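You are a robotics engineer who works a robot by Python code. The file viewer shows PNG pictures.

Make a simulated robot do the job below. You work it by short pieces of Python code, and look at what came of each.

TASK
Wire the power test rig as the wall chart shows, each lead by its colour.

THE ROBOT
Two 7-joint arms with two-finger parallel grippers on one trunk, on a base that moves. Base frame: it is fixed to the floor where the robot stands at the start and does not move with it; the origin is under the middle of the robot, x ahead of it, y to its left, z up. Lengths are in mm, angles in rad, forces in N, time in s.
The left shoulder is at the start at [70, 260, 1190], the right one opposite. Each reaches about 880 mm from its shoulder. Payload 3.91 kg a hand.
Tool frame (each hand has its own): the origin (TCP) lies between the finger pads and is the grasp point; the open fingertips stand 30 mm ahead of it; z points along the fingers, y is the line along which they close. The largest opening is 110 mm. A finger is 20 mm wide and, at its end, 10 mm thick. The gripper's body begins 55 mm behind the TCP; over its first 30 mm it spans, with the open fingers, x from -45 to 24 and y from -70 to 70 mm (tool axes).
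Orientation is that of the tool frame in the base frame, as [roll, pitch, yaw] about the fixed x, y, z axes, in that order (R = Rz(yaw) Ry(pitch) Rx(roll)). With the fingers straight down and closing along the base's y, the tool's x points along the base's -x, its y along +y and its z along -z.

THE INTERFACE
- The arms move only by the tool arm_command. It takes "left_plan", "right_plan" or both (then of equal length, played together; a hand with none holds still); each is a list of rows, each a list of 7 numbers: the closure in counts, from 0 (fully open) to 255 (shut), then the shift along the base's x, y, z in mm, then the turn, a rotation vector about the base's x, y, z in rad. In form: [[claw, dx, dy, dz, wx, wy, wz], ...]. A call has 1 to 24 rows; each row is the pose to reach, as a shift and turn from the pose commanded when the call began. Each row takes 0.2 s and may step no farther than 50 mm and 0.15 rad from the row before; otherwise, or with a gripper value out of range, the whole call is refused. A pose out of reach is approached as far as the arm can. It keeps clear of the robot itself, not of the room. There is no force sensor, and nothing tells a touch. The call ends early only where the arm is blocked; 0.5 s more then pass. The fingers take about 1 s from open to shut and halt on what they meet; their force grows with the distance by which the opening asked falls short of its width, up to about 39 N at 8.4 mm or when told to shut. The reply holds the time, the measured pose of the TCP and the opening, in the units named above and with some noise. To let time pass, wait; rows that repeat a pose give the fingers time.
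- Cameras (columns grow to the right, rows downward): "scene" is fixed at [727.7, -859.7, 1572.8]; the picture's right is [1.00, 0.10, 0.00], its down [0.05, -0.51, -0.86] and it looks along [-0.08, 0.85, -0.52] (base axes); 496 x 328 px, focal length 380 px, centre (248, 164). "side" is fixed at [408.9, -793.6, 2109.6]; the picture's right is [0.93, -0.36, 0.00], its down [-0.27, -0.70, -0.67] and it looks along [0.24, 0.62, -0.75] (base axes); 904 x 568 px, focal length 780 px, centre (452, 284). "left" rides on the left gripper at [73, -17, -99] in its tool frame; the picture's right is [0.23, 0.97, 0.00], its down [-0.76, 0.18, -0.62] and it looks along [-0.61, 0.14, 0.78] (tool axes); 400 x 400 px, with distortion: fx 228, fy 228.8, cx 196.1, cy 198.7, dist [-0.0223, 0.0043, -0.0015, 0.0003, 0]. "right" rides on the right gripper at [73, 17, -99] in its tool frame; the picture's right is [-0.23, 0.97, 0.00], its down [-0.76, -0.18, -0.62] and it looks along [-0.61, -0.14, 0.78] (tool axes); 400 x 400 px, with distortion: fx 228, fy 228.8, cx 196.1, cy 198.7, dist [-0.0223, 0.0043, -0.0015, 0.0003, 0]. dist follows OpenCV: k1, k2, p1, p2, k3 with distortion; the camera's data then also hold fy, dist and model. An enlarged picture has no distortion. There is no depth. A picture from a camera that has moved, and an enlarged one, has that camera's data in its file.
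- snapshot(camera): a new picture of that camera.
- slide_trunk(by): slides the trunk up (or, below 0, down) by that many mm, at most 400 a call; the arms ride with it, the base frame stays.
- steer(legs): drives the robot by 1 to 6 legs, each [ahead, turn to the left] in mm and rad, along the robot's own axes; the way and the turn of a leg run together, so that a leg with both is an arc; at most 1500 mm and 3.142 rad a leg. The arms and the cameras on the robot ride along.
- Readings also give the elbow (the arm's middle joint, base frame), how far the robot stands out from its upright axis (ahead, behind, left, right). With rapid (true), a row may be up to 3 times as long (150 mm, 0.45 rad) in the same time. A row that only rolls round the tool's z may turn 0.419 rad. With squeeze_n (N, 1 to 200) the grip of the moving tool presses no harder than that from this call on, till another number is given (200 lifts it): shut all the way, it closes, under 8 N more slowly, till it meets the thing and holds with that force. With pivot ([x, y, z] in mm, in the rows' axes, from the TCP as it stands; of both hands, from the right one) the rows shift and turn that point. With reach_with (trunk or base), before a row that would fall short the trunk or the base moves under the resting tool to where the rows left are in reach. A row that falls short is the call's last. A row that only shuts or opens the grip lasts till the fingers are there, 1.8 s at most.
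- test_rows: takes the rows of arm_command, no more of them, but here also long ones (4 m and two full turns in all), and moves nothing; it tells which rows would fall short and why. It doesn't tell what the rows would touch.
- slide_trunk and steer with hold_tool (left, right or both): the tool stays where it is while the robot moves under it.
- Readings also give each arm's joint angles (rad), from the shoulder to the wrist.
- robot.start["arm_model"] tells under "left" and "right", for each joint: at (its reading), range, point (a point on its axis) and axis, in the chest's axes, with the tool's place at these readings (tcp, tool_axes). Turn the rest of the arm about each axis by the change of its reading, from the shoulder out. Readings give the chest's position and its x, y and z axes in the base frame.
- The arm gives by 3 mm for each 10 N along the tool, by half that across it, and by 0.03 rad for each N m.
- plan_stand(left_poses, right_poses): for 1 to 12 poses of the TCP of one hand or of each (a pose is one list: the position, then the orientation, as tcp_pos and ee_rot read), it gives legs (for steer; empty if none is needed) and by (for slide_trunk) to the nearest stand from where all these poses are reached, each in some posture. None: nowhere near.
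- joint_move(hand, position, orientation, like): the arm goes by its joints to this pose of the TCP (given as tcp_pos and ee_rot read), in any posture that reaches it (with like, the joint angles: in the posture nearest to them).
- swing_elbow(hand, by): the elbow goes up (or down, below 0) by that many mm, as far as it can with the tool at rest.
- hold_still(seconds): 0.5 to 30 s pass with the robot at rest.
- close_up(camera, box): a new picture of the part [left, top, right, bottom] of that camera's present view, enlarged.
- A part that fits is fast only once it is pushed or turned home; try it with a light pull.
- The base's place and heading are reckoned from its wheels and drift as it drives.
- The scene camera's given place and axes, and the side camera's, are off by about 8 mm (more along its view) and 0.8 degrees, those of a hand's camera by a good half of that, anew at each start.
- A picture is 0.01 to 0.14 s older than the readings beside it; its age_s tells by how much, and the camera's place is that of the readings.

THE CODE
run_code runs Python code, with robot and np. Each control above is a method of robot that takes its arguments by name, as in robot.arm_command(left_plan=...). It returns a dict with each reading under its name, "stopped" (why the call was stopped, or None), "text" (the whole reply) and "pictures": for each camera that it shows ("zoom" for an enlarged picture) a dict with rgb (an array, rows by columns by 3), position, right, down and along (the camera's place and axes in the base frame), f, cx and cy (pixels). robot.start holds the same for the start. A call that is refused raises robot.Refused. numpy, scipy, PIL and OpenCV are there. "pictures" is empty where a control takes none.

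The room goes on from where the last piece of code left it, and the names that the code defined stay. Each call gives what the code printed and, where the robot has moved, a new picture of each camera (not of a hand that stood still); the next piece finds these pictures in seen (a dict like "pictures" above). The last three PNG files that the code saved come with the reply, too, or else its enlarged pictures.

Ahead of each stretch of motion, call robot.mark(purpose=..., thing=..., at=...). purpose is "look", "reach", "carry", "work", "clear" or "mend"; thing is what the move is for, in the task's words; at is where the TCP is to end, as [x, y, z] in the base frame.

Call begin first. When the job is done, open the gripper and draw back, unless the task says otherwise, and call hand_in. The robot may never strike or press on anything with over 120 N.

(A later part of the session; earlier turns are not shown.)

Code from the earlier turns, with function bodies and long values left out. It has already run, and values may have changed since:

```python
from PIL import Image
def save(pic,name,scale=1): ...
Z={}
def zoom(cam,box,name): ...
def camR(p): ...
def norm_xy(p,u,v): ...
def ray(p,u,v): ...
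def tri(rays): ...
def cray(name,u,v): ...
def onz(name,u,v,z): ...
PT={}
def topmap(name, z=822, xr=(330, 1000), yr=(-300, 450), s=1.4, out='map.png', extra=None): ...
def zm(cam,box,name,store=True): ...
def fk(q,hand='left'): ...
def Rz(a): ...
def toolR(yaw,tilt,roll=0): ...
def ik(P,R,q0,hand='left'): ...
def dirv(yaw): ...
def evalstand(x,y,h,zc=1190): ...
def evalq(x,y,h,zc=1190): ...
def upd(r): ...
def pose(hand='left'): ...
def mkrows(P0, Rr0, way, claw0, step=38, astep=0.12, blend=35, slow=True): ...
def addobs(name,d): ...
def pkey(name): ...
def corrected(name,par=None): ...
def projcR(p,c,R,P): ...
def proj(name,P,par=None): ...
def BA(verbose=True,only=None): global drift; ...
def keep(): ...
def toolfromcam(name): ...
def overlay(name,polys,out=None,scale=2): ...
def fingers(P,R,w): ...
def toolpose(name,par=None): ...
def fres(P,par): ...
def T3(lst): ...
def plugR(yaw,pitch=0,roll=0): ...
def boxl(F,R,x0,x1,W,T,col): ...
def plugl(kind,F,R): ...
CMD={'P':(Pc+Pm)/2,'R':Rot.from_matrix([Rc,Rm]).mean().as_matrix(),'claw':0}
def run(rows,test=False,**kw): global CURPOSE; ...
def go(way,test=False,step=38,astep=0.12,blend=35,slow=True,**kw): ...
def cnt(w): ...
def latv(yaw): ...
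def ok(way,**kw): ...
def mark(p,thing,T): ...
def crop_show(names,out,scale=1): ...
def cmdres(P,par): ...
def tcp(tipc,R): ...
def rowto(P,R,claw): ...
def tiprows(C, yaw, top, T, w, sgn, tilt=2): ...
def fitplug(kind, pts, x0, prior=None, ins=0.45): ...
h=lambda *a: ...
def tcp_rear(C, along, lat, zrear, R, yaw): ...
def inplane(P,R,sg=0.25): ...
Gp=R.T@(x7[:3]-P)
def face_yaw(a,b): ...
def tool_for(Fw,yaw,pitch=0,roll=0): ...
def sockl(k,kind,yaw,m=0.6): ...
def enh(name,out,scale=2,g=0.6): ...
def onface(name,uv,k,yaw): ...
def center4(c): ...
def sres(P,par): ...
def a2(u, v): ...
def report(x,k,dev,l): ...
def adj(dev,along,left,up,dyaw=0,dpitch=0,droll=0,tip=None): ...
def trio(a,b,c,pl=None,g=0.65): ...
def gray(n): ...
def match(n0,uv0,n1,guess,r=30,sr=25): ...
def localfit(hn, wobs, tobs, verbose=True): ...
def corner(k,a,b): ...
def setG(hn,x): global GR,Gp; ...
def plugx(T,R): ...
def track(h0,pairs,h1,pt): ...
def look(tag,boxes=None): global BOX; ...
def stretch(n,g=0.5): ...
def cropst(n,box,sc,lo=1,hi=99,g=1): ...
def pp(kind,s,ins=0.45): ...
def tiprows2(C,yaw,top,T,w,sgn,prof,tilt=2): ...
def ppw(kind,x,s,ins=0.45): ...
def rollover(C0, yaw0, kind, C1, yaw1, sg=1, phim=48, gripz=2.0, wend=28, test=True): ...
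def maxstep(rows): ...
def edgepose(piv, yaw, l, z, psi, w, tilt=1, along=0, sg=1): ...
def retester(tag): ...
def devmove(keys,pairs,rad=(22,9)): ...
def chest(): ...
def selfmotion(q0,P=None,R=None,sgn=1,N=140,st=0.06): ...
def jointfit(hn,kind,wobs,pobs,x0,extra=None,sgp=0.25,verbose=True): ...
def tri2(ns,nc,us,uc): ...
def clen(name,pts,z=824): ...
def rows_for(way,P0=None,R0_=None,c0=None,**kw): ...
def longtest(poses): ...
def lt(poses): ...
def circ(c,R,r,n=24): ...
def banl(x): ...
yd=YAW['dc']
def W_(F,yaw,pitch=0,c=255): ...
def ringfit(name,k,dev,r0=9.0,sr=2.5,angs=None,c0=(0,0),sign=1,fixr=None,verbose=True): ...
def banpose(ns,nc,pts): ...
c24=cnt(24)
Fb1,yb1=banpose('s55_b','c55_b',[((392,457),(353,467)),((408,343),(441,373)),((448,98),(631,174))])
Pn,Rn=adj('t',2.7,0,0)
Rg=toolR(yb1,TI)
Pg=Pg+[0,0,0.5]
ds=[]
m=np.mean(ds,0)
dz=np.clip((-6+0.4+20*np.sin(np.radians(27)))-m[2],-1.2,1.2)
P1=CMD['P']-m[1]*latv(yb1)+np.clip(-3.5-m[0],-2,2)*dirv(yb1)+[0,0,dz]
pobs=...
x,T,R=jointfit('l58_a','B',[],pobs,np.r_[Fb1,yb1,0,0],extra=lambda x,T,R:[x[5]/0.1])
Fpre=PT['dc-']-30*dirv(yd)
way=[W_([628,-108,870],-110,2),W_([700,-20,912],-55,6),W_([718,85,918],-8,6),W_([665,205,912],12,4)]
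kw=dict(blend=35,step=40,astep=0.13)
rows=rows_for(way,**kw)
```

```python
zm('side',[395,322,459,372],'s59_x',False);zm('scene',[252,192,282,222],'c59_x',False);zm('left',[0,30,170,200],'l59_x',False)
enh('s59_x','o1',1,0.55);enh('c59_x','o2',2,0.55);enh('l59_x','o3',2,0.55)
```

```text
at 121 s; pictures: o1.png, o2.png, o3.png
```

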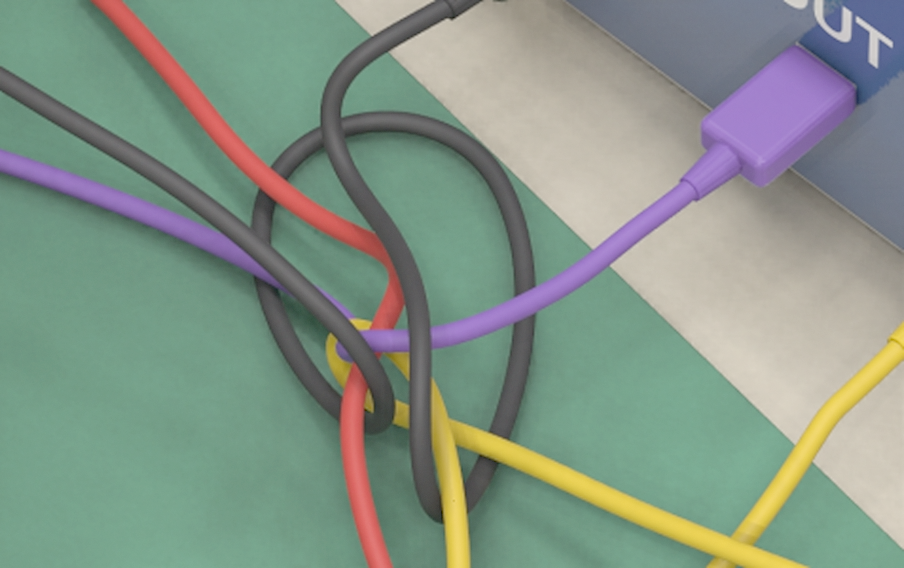

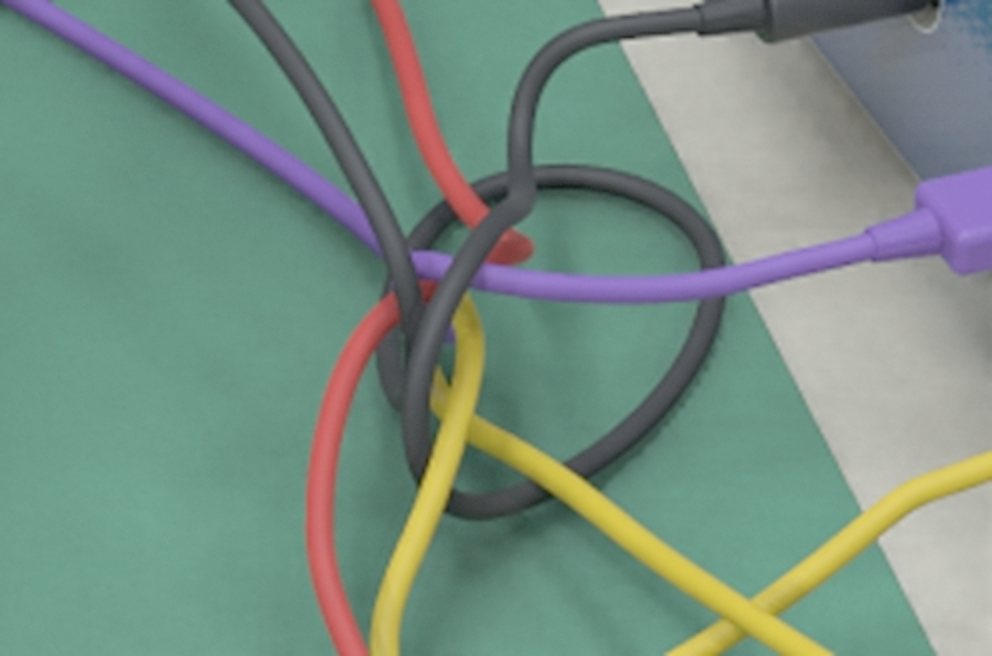

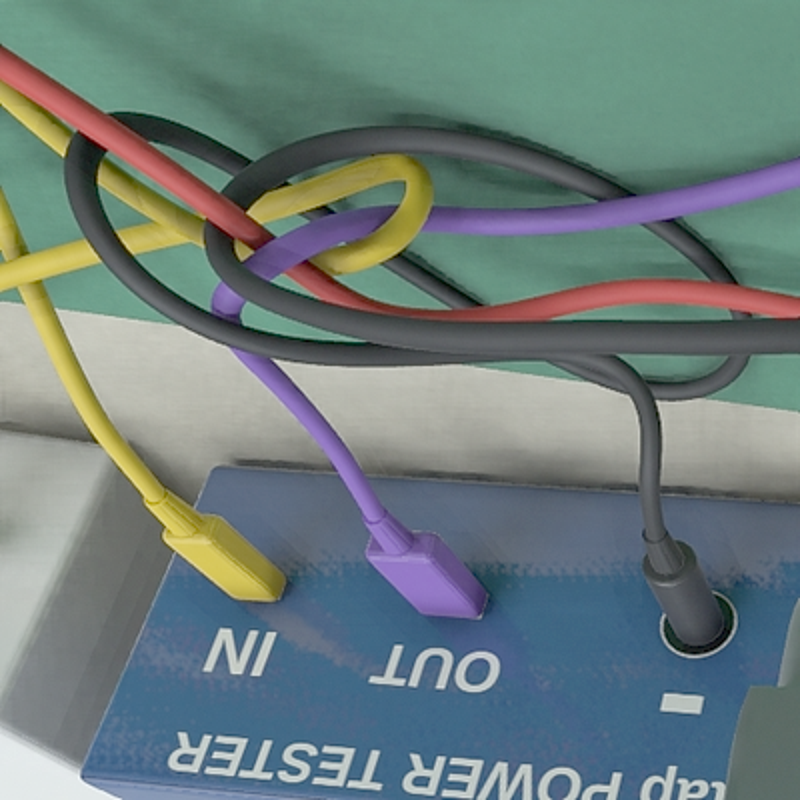

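```python
way=[W_([640,290,900],17,3)]
if ok(way,step=22):
    r=go(way,step=22)
    zm('side',[340,270,540,430],'s60_k',False);zm('scene',[225,160,315,250],'c60_k',False)
    enh('s60_k','o1',1,0.6);enh('c60_k','o2',2,0.6)
```

```text
p60 rows 5 stopped None t 122.8 cmd [613.54 282.29 923.26] err [ 1.06 -0.79 -0.16] [-0.03  4.69  3.08] w 10.4 q [0.337, 1.084, -0.881, 1.883, -0.59, -0.787, 1.733] chest [257.5, -227.2, 1400.5]
at 123 s; pictures: scene, left, side, o1.png, o2.png
```

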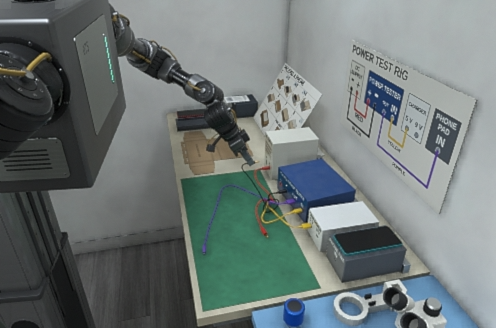

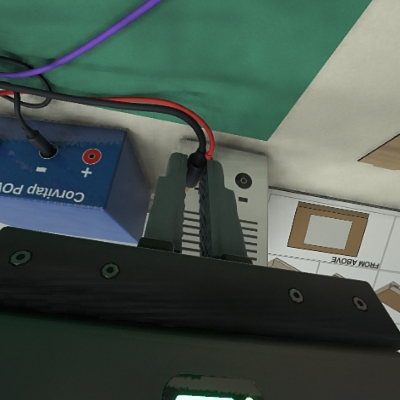

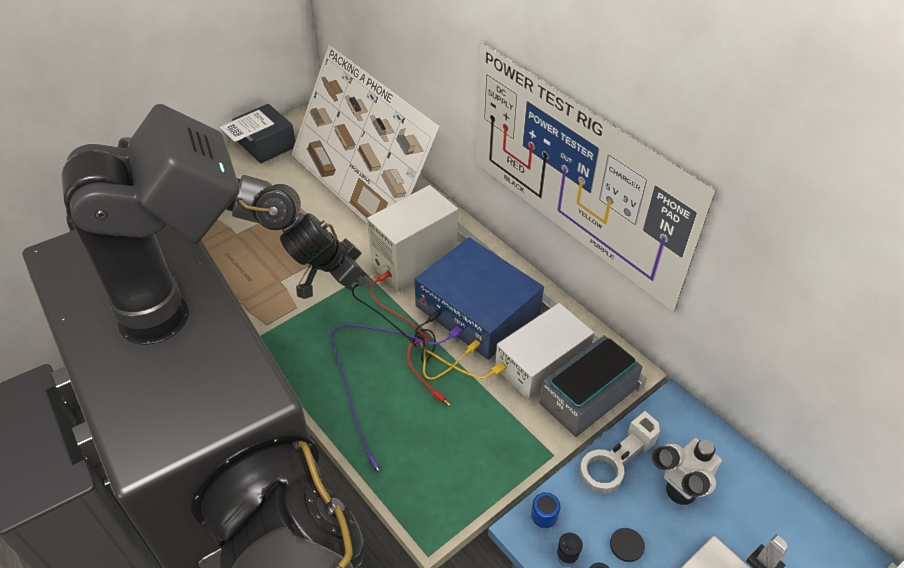

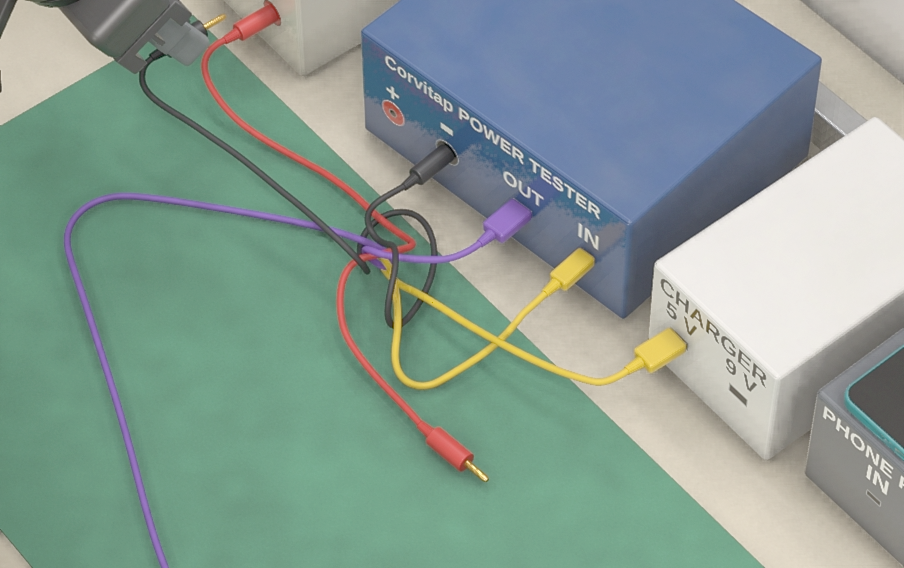

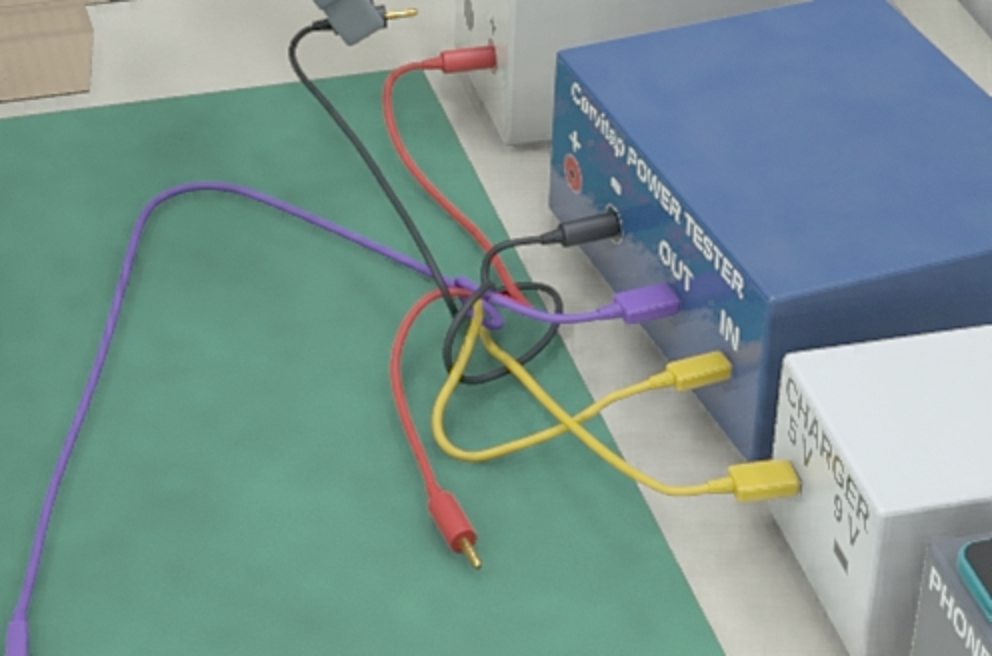

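```python
zm('side',[392,315,456,365],'s60_x',False);zm('scene',[252,186,282,216],'c60_x',False);zm('left',[0,20,130,150],'l60_x',False)
enh('s60_x','o1',1,0.55);enh('c60_x','o2',2,0.55);enh('l60_x','o3',2,0.55)
```

```text
at 123 s; pictures: o1.png, o2.png, o3.png
```

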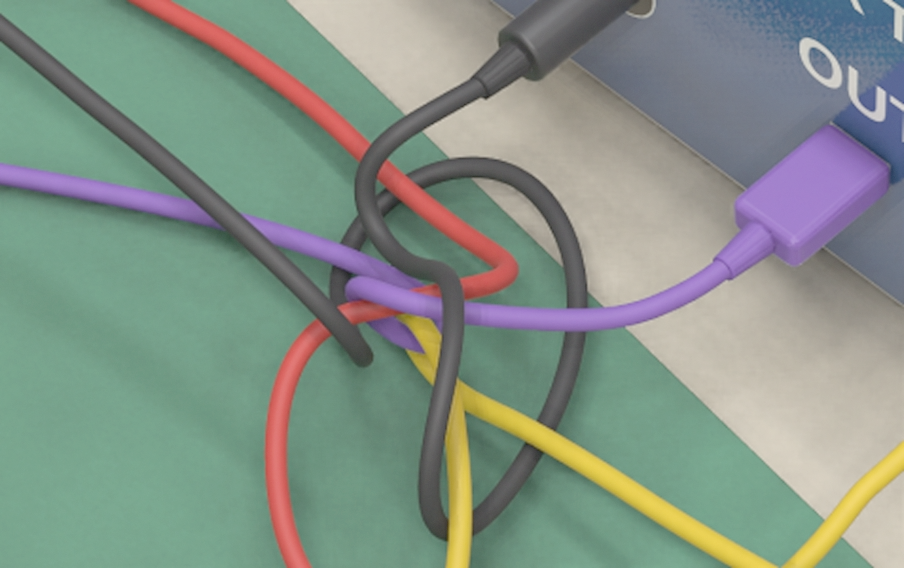

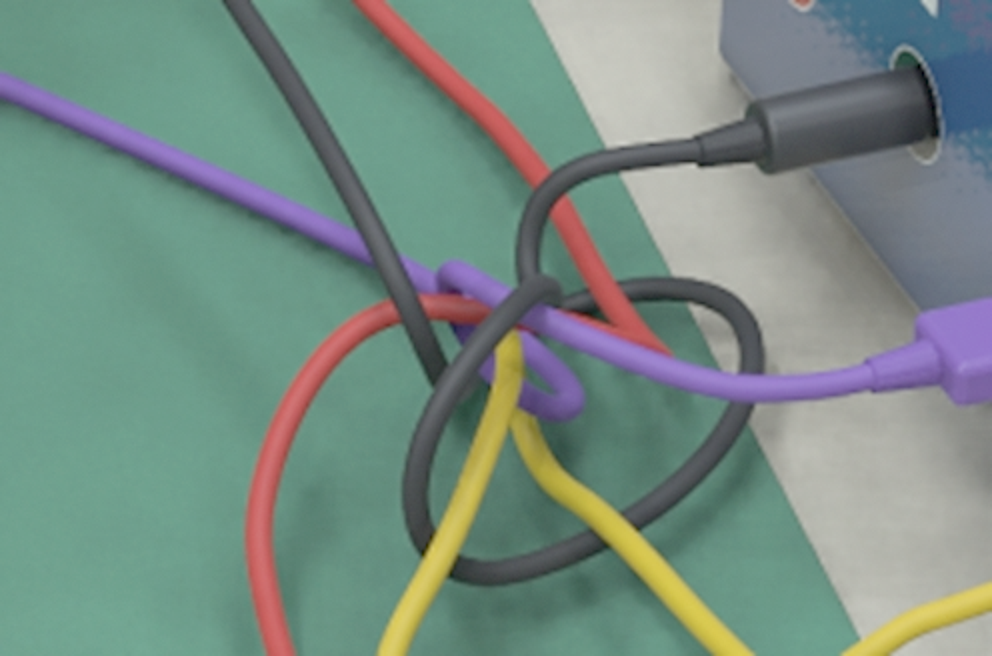

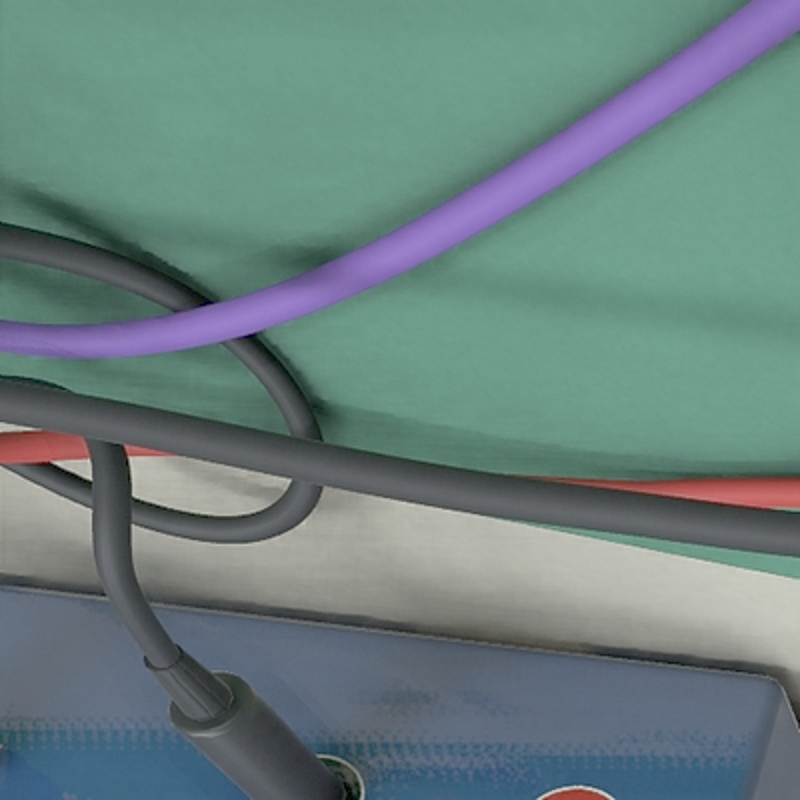

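```python
Fp=Fpre+np.array([0.6,1.6,2.0])
way=[W_(Fp-7*dirv(yd)+[0,-8,26],yd,1),W_(Fp,yd,0)]
if ok(way,step=22,blend=12):
    r=go(way,step=22,blend=12)
    a,b,c=look('61',[[172,176,208,212],[352,252,392,277],[252,155,272,168.2]])
    T,R=toolpose(a);x=plugx(T,R);report(x,'dc-','dc',16)
    trio(a,b,c,None,g=0.6)
```

```text
p61 rows 5 stopped None t 124.2 cmd [624.42 348.08 884.52] err [ 1.28 -0.68 -1.52] [-2.57 -4.95 -3.36] w 10.4 q [0.363, 1.052, -0.867, 1.593, -0.571, -0.579, 1.613] chest [257.3, -227.0, 1400.5]
tip rel socket: along -13.04 left 0.99 up 0.40 | dyaw -0.12 pitch 0.16 roll -0.16
at 124 s; pictures: scene, left, side, o1.png, o2.png, o3.png
```

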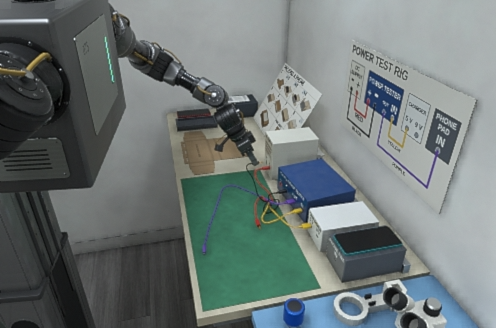

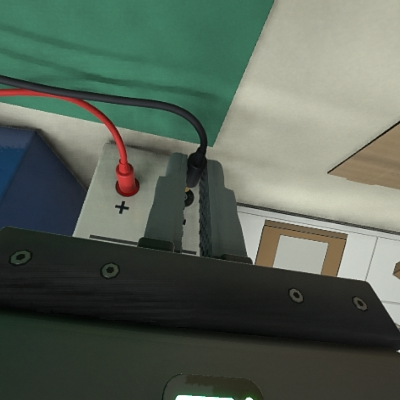

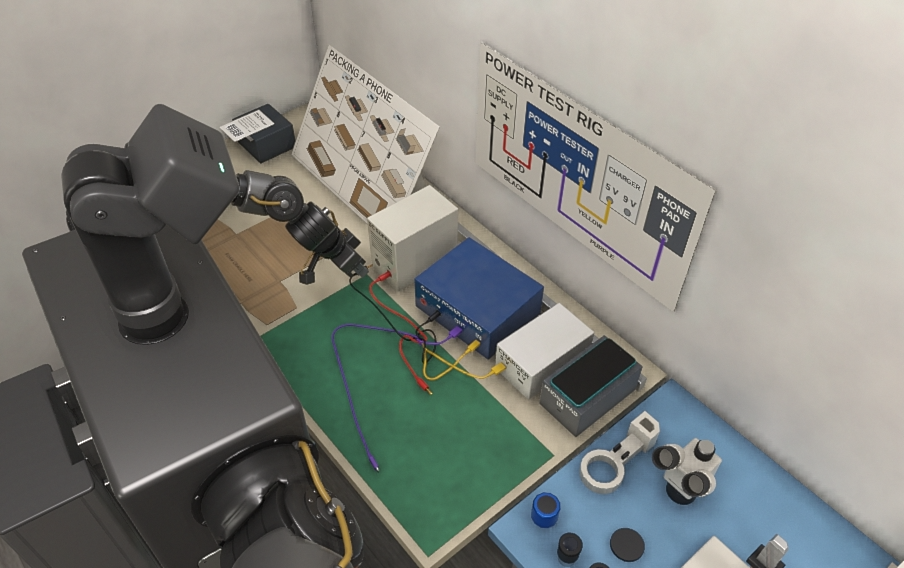

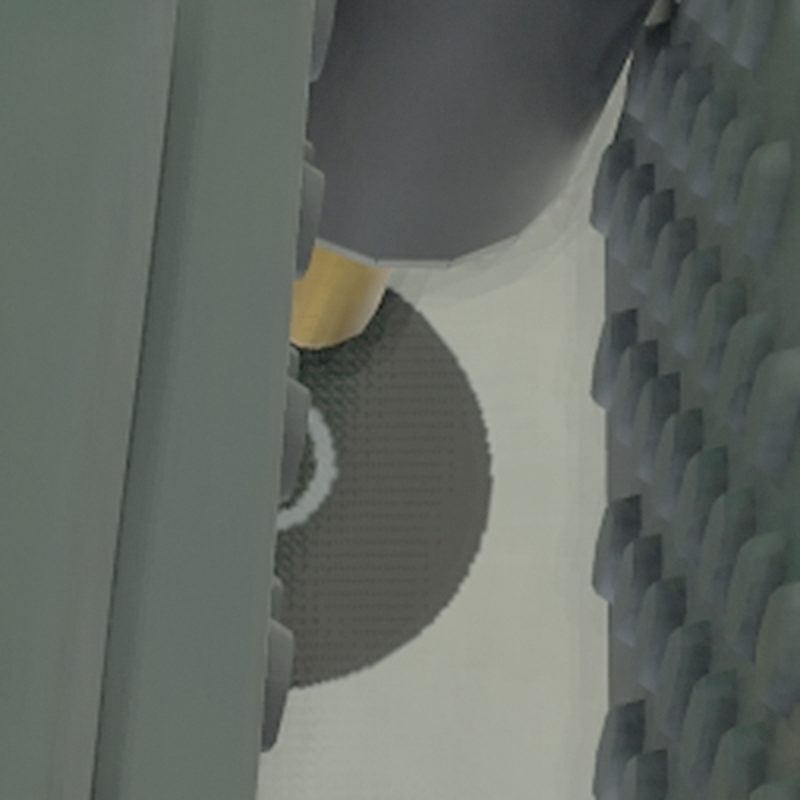

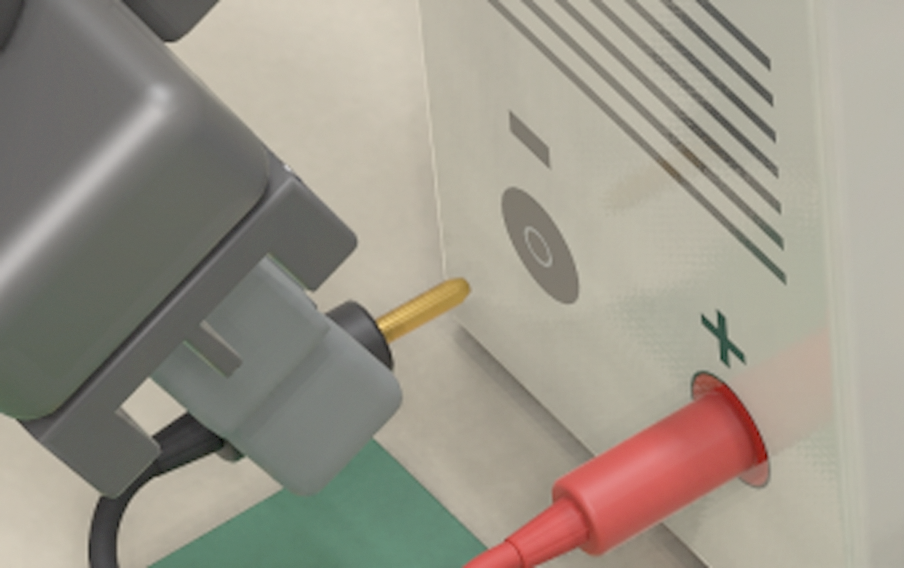

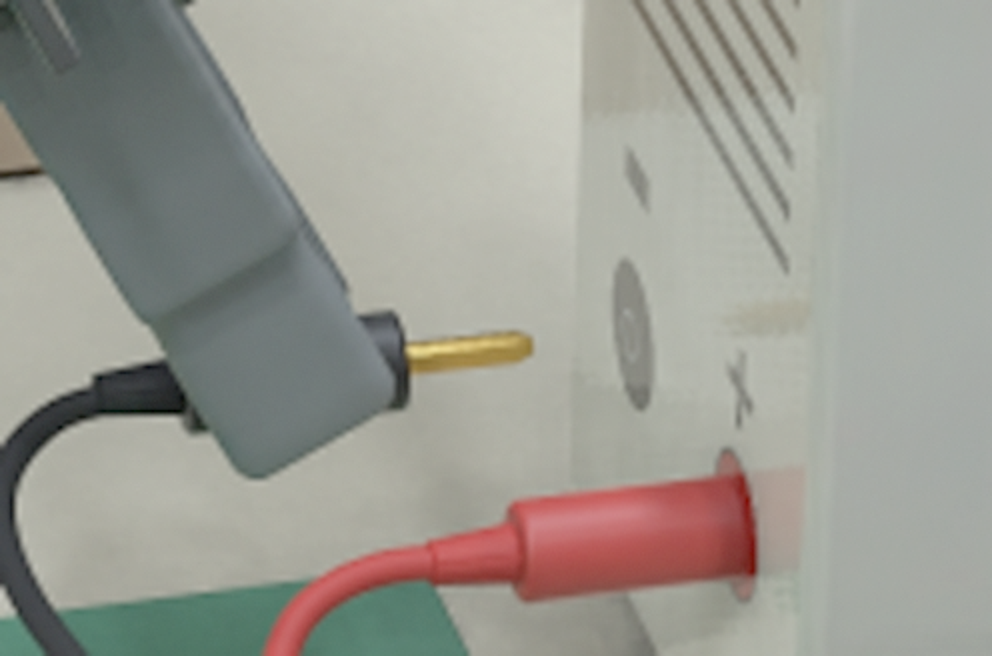

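```python
zm('left',[160,135,240,215],'l61_a',False)
print('rear shift in hand',match('l58_a',h(385,270),'l61_a',h(385,270),r=25,sr=10))
uvc,c_,r_=ringfit(a,'dc-','dc',angs=np.arange(-45,75,3),c0=(0,0),sr=2.2,fixr=8.95)
ringfit(b,'dc-','dc');ringfit(c,'dc-','dc')
wobs=[(a,PT['dc-'],uvc,1.0)]
pobs=[(b,[16,0,0],np.array([467,286]),1.5),(c,[16,0,0],h(531,344),1),(c,[-36,0,0],h(98,394),1.5),(a,[13.5,0,0],h(319,302),3),('l61_a',[-26,0,0],h(374,258),2),('l61_a',[-36,0,0],h(416,156),3)]
Gp0=Gp.copy()
x,T,R=jointfit(a,'B',wobs,pobs,x,extra=lambda x,T,R:np.r_[x[5]/0.1,(R.T@(x[:3]-T)-Gp0)/1.0])
report(x,'dc-','dc',16);print(Gp,R.T@(x[:3]-T))
setG(a,x);tip=ppw('B',x,[16,0,0]);d=tip-PT['dc-']
P1,R1=adj('dc',-2.6-d@dirv(yd),-(d@latv(yd))+0.2,-d[2],dyaw=yd-x[3],dpitch=0.3-x[4],tip=tip);print(P1-CMD['P'])
assert np.linalg.norm(P1-CMD['P'])<13
mark('carry','black lead, second plug to DC supply -',P1)
r=go([(P1,R1,255)])
a,b,c=look('62')
uvc,c_,r_=ringfit(a,'dc-','dc',angs=np.arange(-10,90,3),c0=(0,0),sr=2.4,fixr=8.95)
tobs=track('l61_b',[('s61_g',b,30,1.0),('c61_g',c,16,0.7)],a,pp('B',[-3,0,0]))
T,R=localfit(a,[(a,PT['dc-'],uvc,1.0)],tobs);x=plugx(T,R);report(x,'dc-','dc',16)
trio(a,b,c,banl(x)[3:]+[(circ(PT['dc-'],plugR(yd),2.4),(255,0,255))],g=0.6)
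```

```text
rear shift in hand (array([186.99, 125.  ]), 0.7106877565383911)
l61_b dc- centre [ 0.59 -0.35] r 8.95 n 40 mad 0.02
s61_g dc- centre [-0.3   0.21] r 9.06 n 60 mad 0.07
c61_g dc- centre [-0.25  0.02] r 9.05 n 60 mad 0.15
local [ 0.55 -0.42  0.11] bias [ 0.43 -1.04 -1.1 ] x [650.49 355.5  858.02  18.33   0.35   0.  ] sd [0.14 0.16 0.17 0.31 0.36 0.1 ] res [ 0.2  0.5 -0.5 -1.1  0.5 -0.3 -0.4 -0.3 -0.4 -1.1  0.4 -0.4 -0.3  0.4 -0.6  0.   0.  -0.3 -0.2  0.5]
tip rel socket: along -12.11 left 0.12 up 0.27 | dyaw -0.53 pitch 0.35 roll 0.00
[-11.78   0.02  34.52] [-12.11  -0.15  35.04]
[ 9.11  2.77 -0.24]
p62 rows 1 stopped None t 124.9 cmd [633.53 350.85 884.28] err [ 1.37 -0.15  0.92] [-1.71  3.93 -4.68] w 10.4 q [0.41, 1.044, -0.897, 1.567, -0.597, -0.576, 1.634] chest [259.1, -228.1, 1399.4]
l62_b dc- centre [-0.6   1.02] r 8.95 n 34 mad 0.01
s62_g match 0.969; c62_g match 0.987; local [ 0.02  0.67 -1.08] sd [0.15 0.18 0.17] res [-0.1 -0.3 -0.2  0.5  0.1  0.1] bias [ 0.19 -0.69 -1.27]
tip rel socket: along -2.94 left 0.56 up -0.55 | dyaw -0.13 pitch -0.20 roll 0.12
at 125 s; pictures: scene, left, side, o1.png, o2.png, o3.png
```

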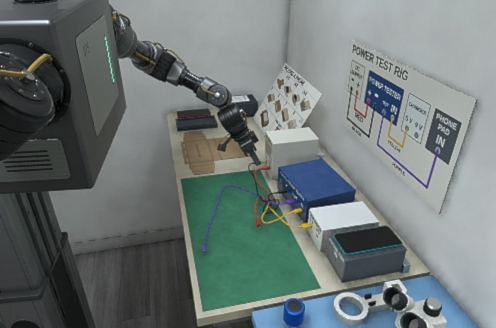

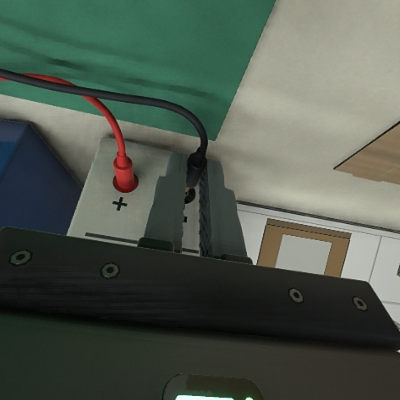

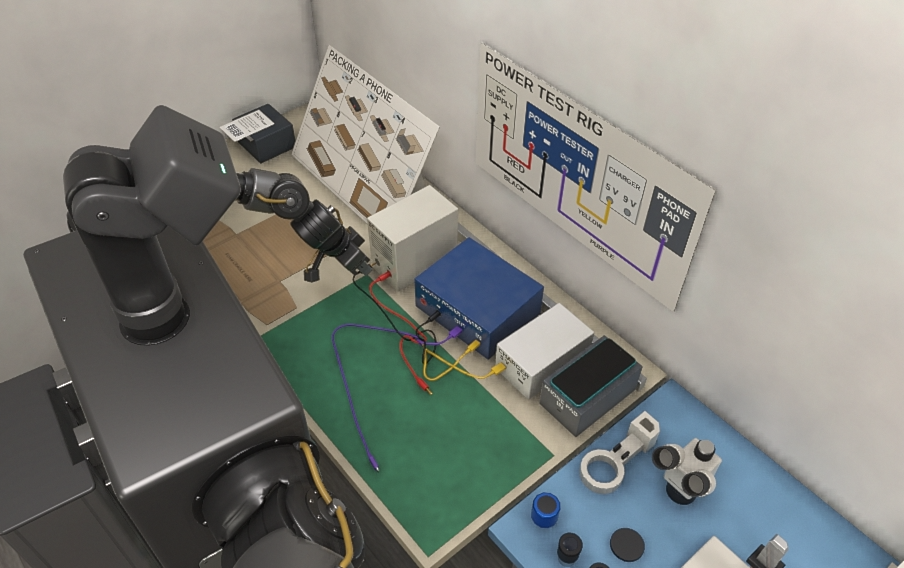

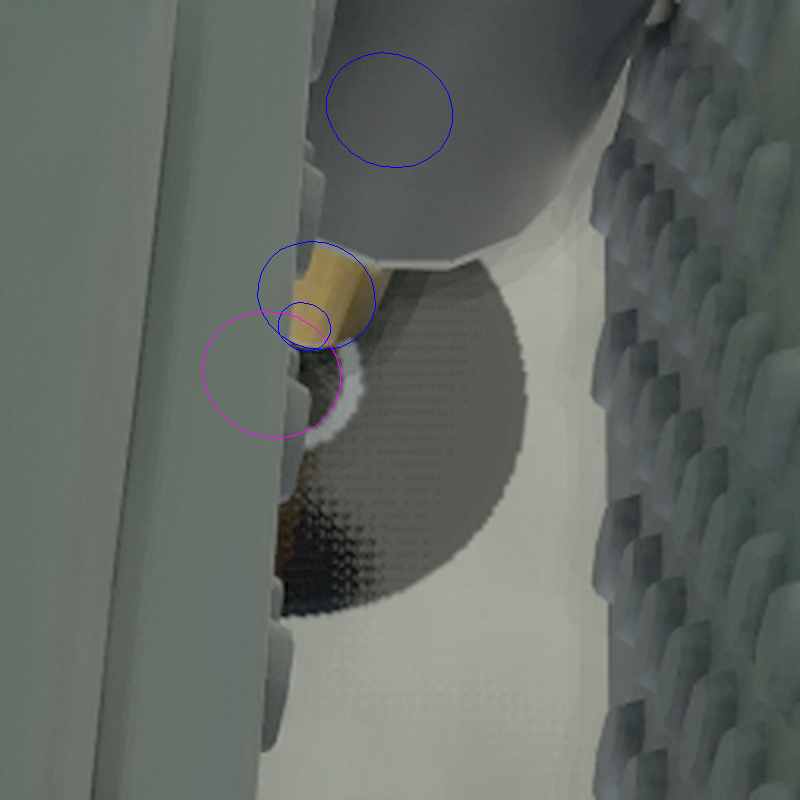

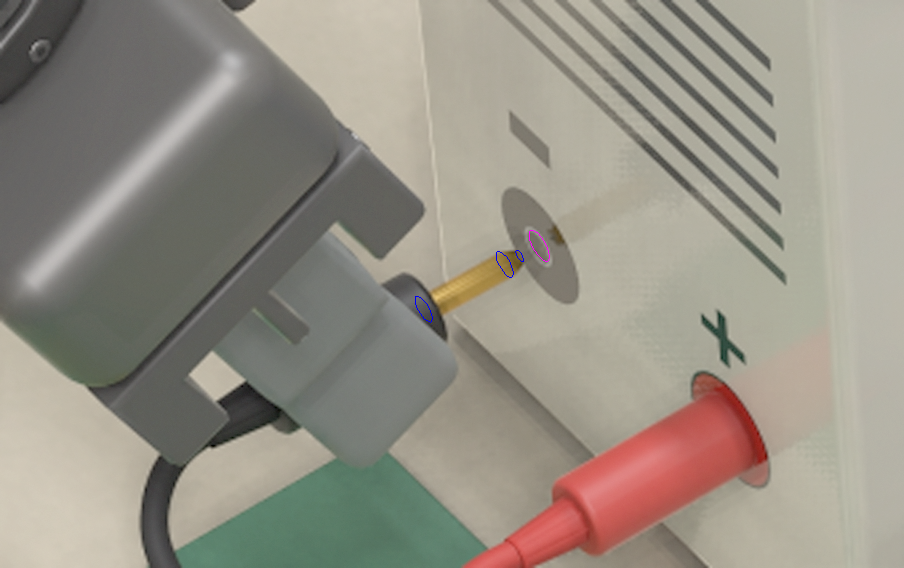

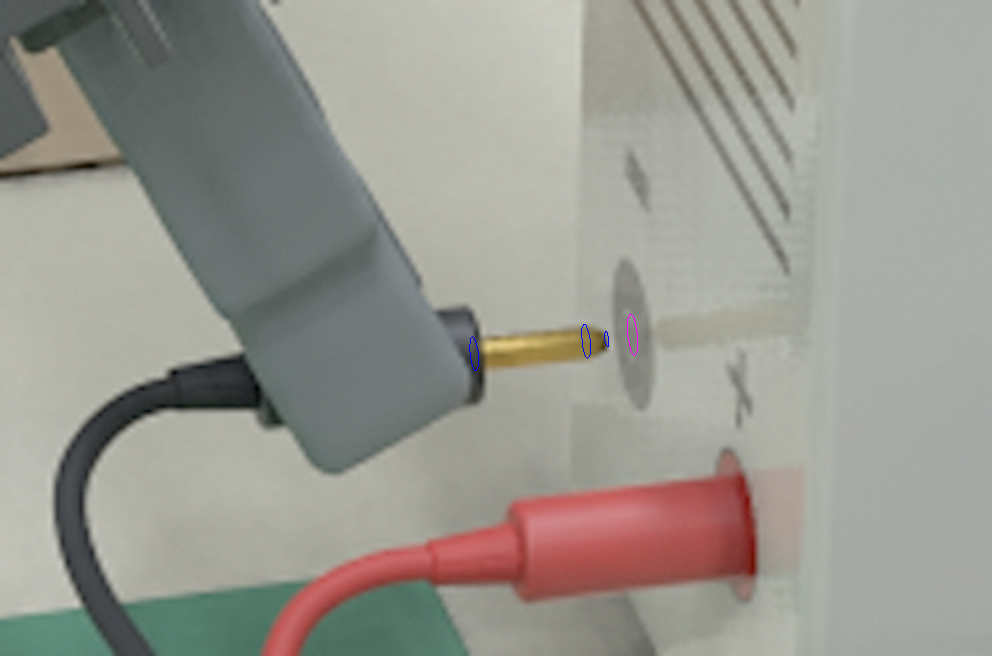

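```python
W=[adj('dc',s,-0.5,0.5) for s in(1.4,4.5,8.5,12.5,16.5)]
rows=[rowto(P,R_,255) for P,R_ in W]
mark('work','black lead, second plug into DC supply -',W[-1][0])
r=run(rows)
a,b,c=look('63')
tobs=track('l62_b',[('s62_g',b,30,1.0),('c62_g',c,16,0.7)],a,pp('B',[-28,0,0]))
T,R=localfit(a,[],tobs);x=plugx(T,R);report(x,'dc-','dc',16)
mv=match('s62_g',np.array([720,340.]),b,np.array([720,340.]),r=30,sr=15)[0]-[720,340];print('dc moved',mv)
dep=(ppw('B',x,[16,0,0])-PT['dc-'])@dirv(yd)
if dep>9 and np.linalg.norm(mv)<2:
    s_=16.3-dep+3.6
    W=[adj('dc',s,0,-0.1) for s in(s_*0.45,s_*0.83,s_)]
    r=run([rowto(P,R_,255) for P,R_ in W])
    a,b,c=look('64')
    tobs=track('l63_b',[('s63_g',b,30,1.0),('c63_g',c,16,0.7)],a,pp('B',[-28,0,0]))
    T,R=localfit(a,[],tobs);x=plugx(T,R);report(x,'dc-','dc',16)
    print('dc moved',match('s62_g',np.array([720,340.]),b,np.array([720,340.]),r=30,sr=15)[0]-[720,340])
trio(a,b,c,None,g=0.6)
```

```text
p63 rows 5 stopped None t 126.2 cmd [649.3  355.71 884.78] err [-1.4  -2.31  1.72] [-5.18  8.02 -7.67] w 10.4 q [0.445, 1.016, -0.892, 1.517, -0.632, -0.56, 1.62] chest [257.6, -227.3, 1400.5]
s63_g match 0.976; c63_g match 0.991; local [-0.26 -0.79 -0.83] sd [0.14 0.43 0.37] res [ 0.  -0.1 -0.1  0. ] bias [-2.98 -1.84 -0.84]
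tip rel socket: along 10.05 left -0.15 up 0.16 | dyaw -0.29 pitch -0.51 roll 0.05
dc moved [-0.  0.]
p64 rows 3 stopped None t 127.0 cmd [658.62 358.9  884.68] err [-5.42 -3.8   1.02] [-4.65 12.44 -6.67] w 10.4 q [0.464, 1.0, -0.888, 1.487, -0.648, -0.557, 1.613] chest [256.1, -228.2, 1399.7]
s64_g match 0.970; c64_g match 0.995; local [ 1.13  0.54 -0.71] sd [0.14 0.43 0.38] res [-0.1  0.4  0.1 -0.5] bias [-6.2  -3.49 -0.37]
tip rel socket: along 16.32 left -0.57 up 0.52 | dyaw -0.26 pitch -0.52 roll 0.22
dc moved [-0.   -0.04]
at 127 s; pictures: scene, left, side, o1.png, o2.png, o3.png
```

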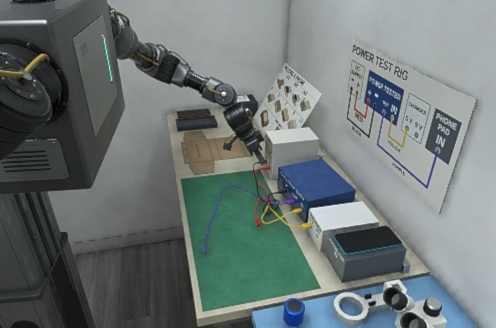

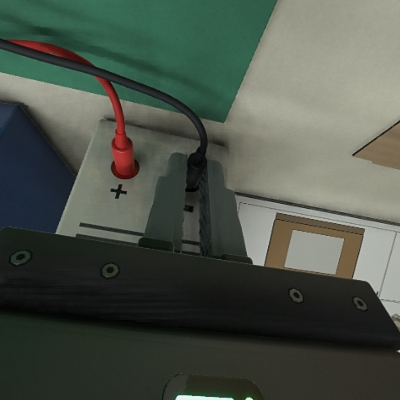

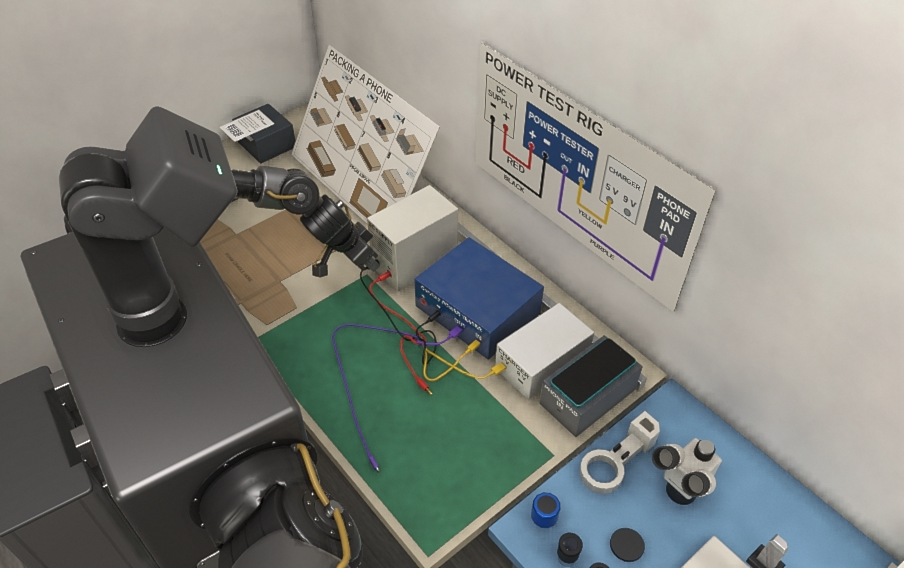

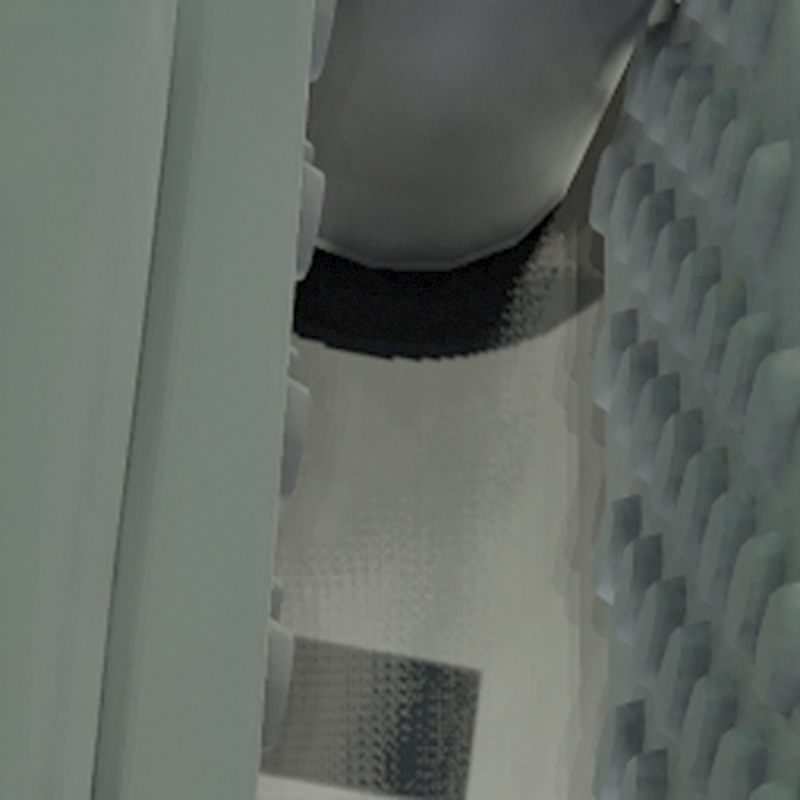

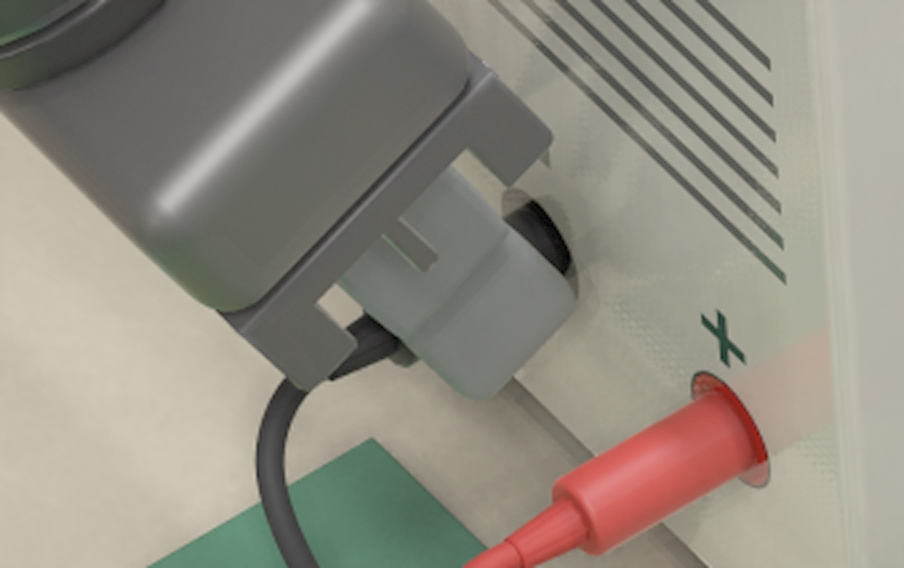

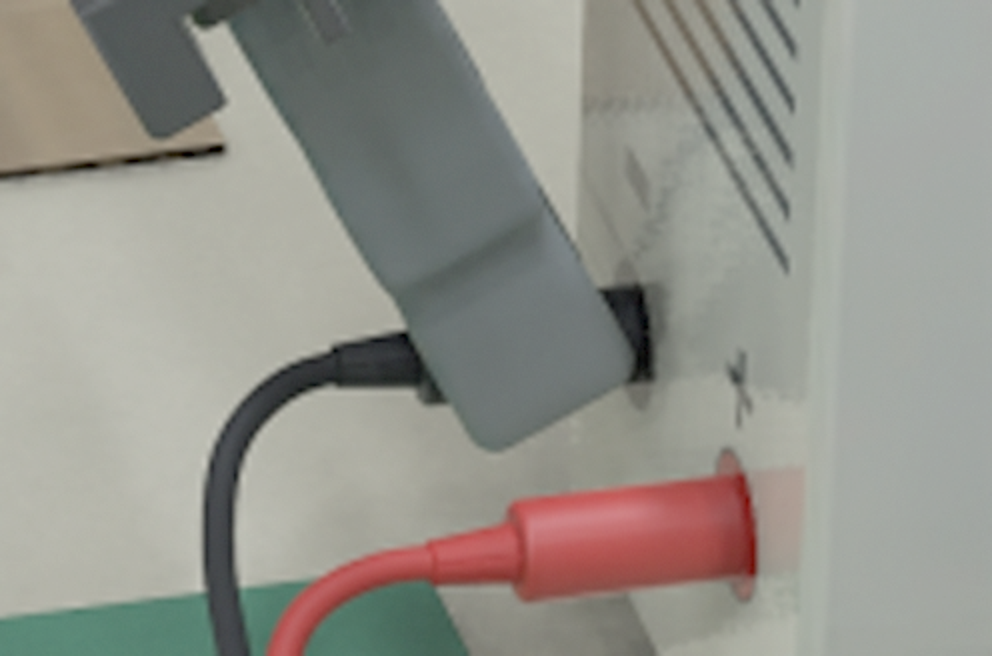

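```python
W=[adj('dc',-4.9,0,0),adj('dc',-9.8,0,0)]
mark('work','black lead, light pull on the second plug',W[-1][0])
r=run([rowto(P,R_,255) for P,R_ in W])
a,b,c=look('65')
tobs=track('l64_b',[('s64_g',b,30,1.0),('c64_g',c,16,0.7)],a,pp('B',[-28,0,0]))
T,R=localfit(a,[],tobs);x=plugx(T,R);report(x,'dc-','dc',16)
zm('side',[365,300,525,402],'s65_k',False);zm('scene',[238,180,308,232],'c65_k',False);zm('side',[392,362,456,402],'s65_r',False);zm('scene',[244,208,274,232],'c65_r',False)
enh('s65_k','o1',1,0.6);enh('c65_k','o2',2,0.6)
a1=Image.fromarray(np.array(Z['s65_r']['rgb']).astype(np.uint8));a1.save('o3.png')
```

```text
p65 rows 2 stopped None t 127.7 cmd [649.35 355.73 884.68] err [ 3.55 -0.73  0.62] [-3.39  0.17 -4.14] w 10.4 q [0.445, 1.011, -0.887, 1.51, -0.621, -0.562, 1.611] chest [259.2, -227.3, 1400.1]
s65_g match 0.979; c65_g match 0.990; local [-0.75 -1.83 -0.92] sd [0.14 0.43 0.38] res [ 0.1 -0.5 -0.2  0.4] bias [ 2.66 -0.2  -0.77]
tip rel socket: along 16.29 left -0.21 up 0.65 | dyaw -0.01 pitch 0.20 roll 0.04
at 128 s; pictures: scene, side, o1.png, o2.png, o3.png
```

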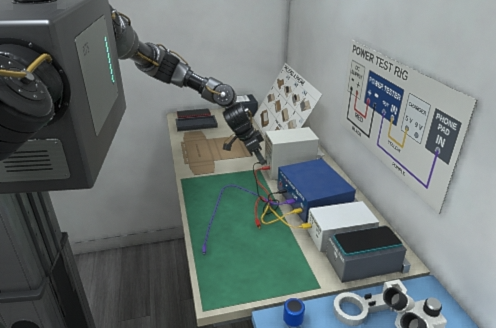

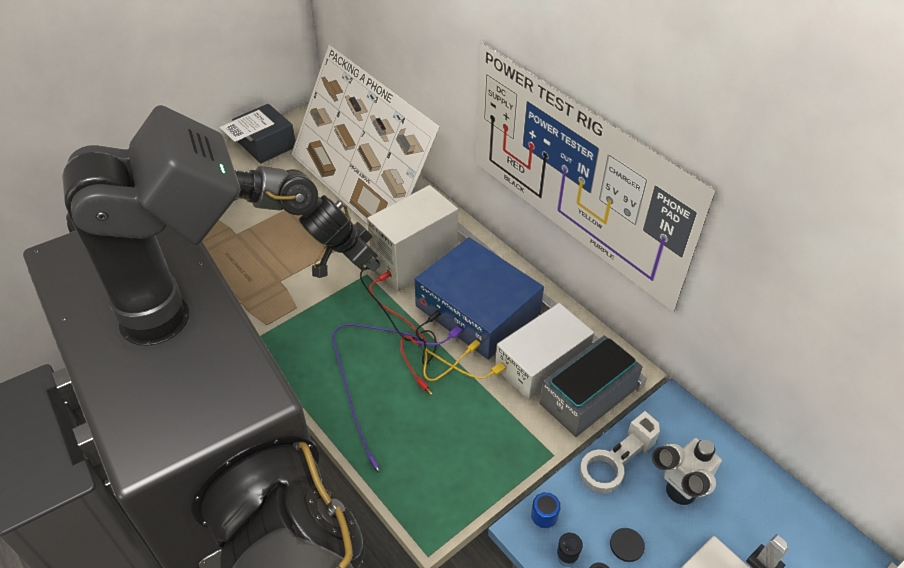

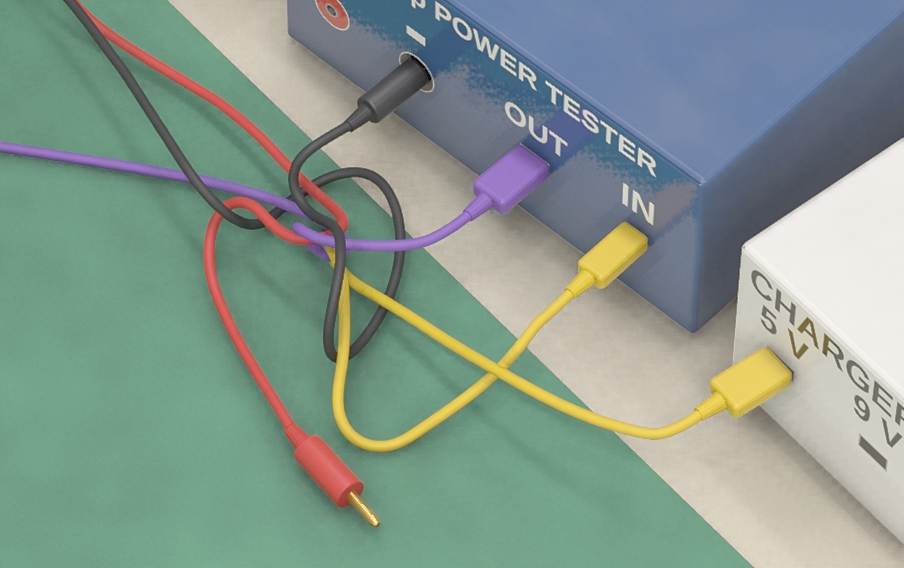

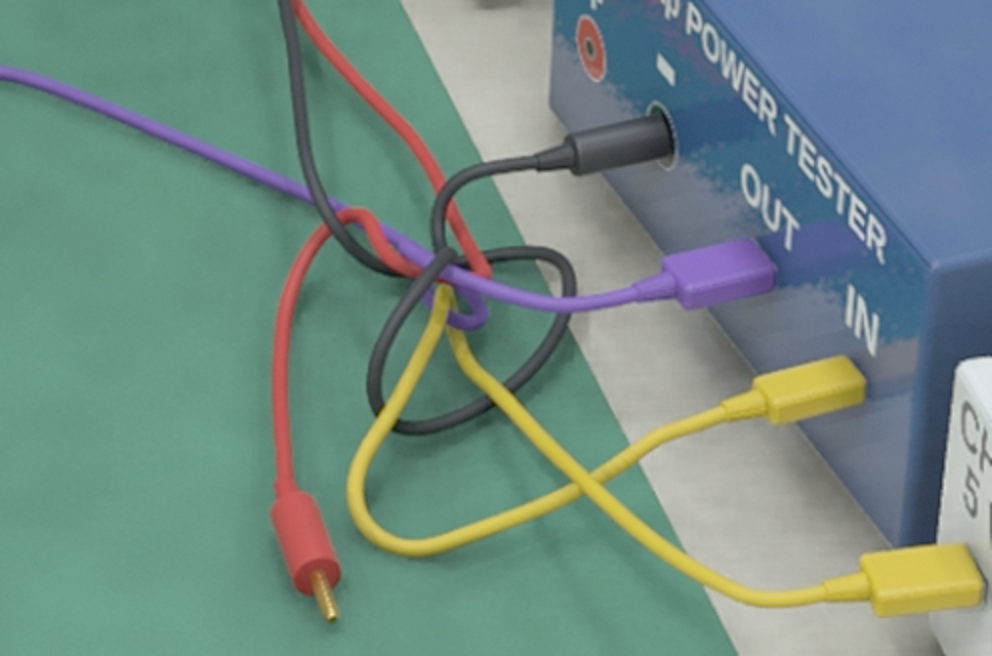

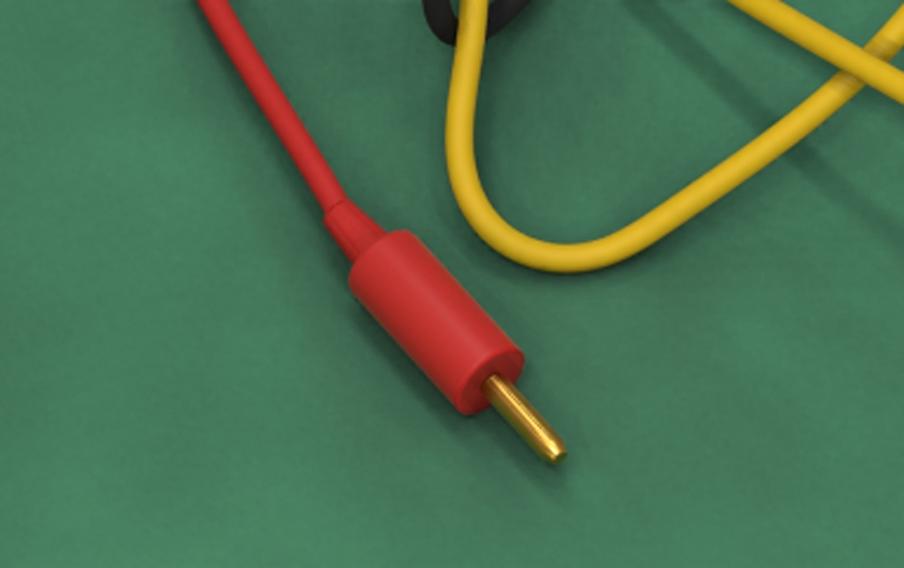

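```python
enh('c65_r','o1',2,0.7)
```

```text
at 128 s; pictures: o1.png
```

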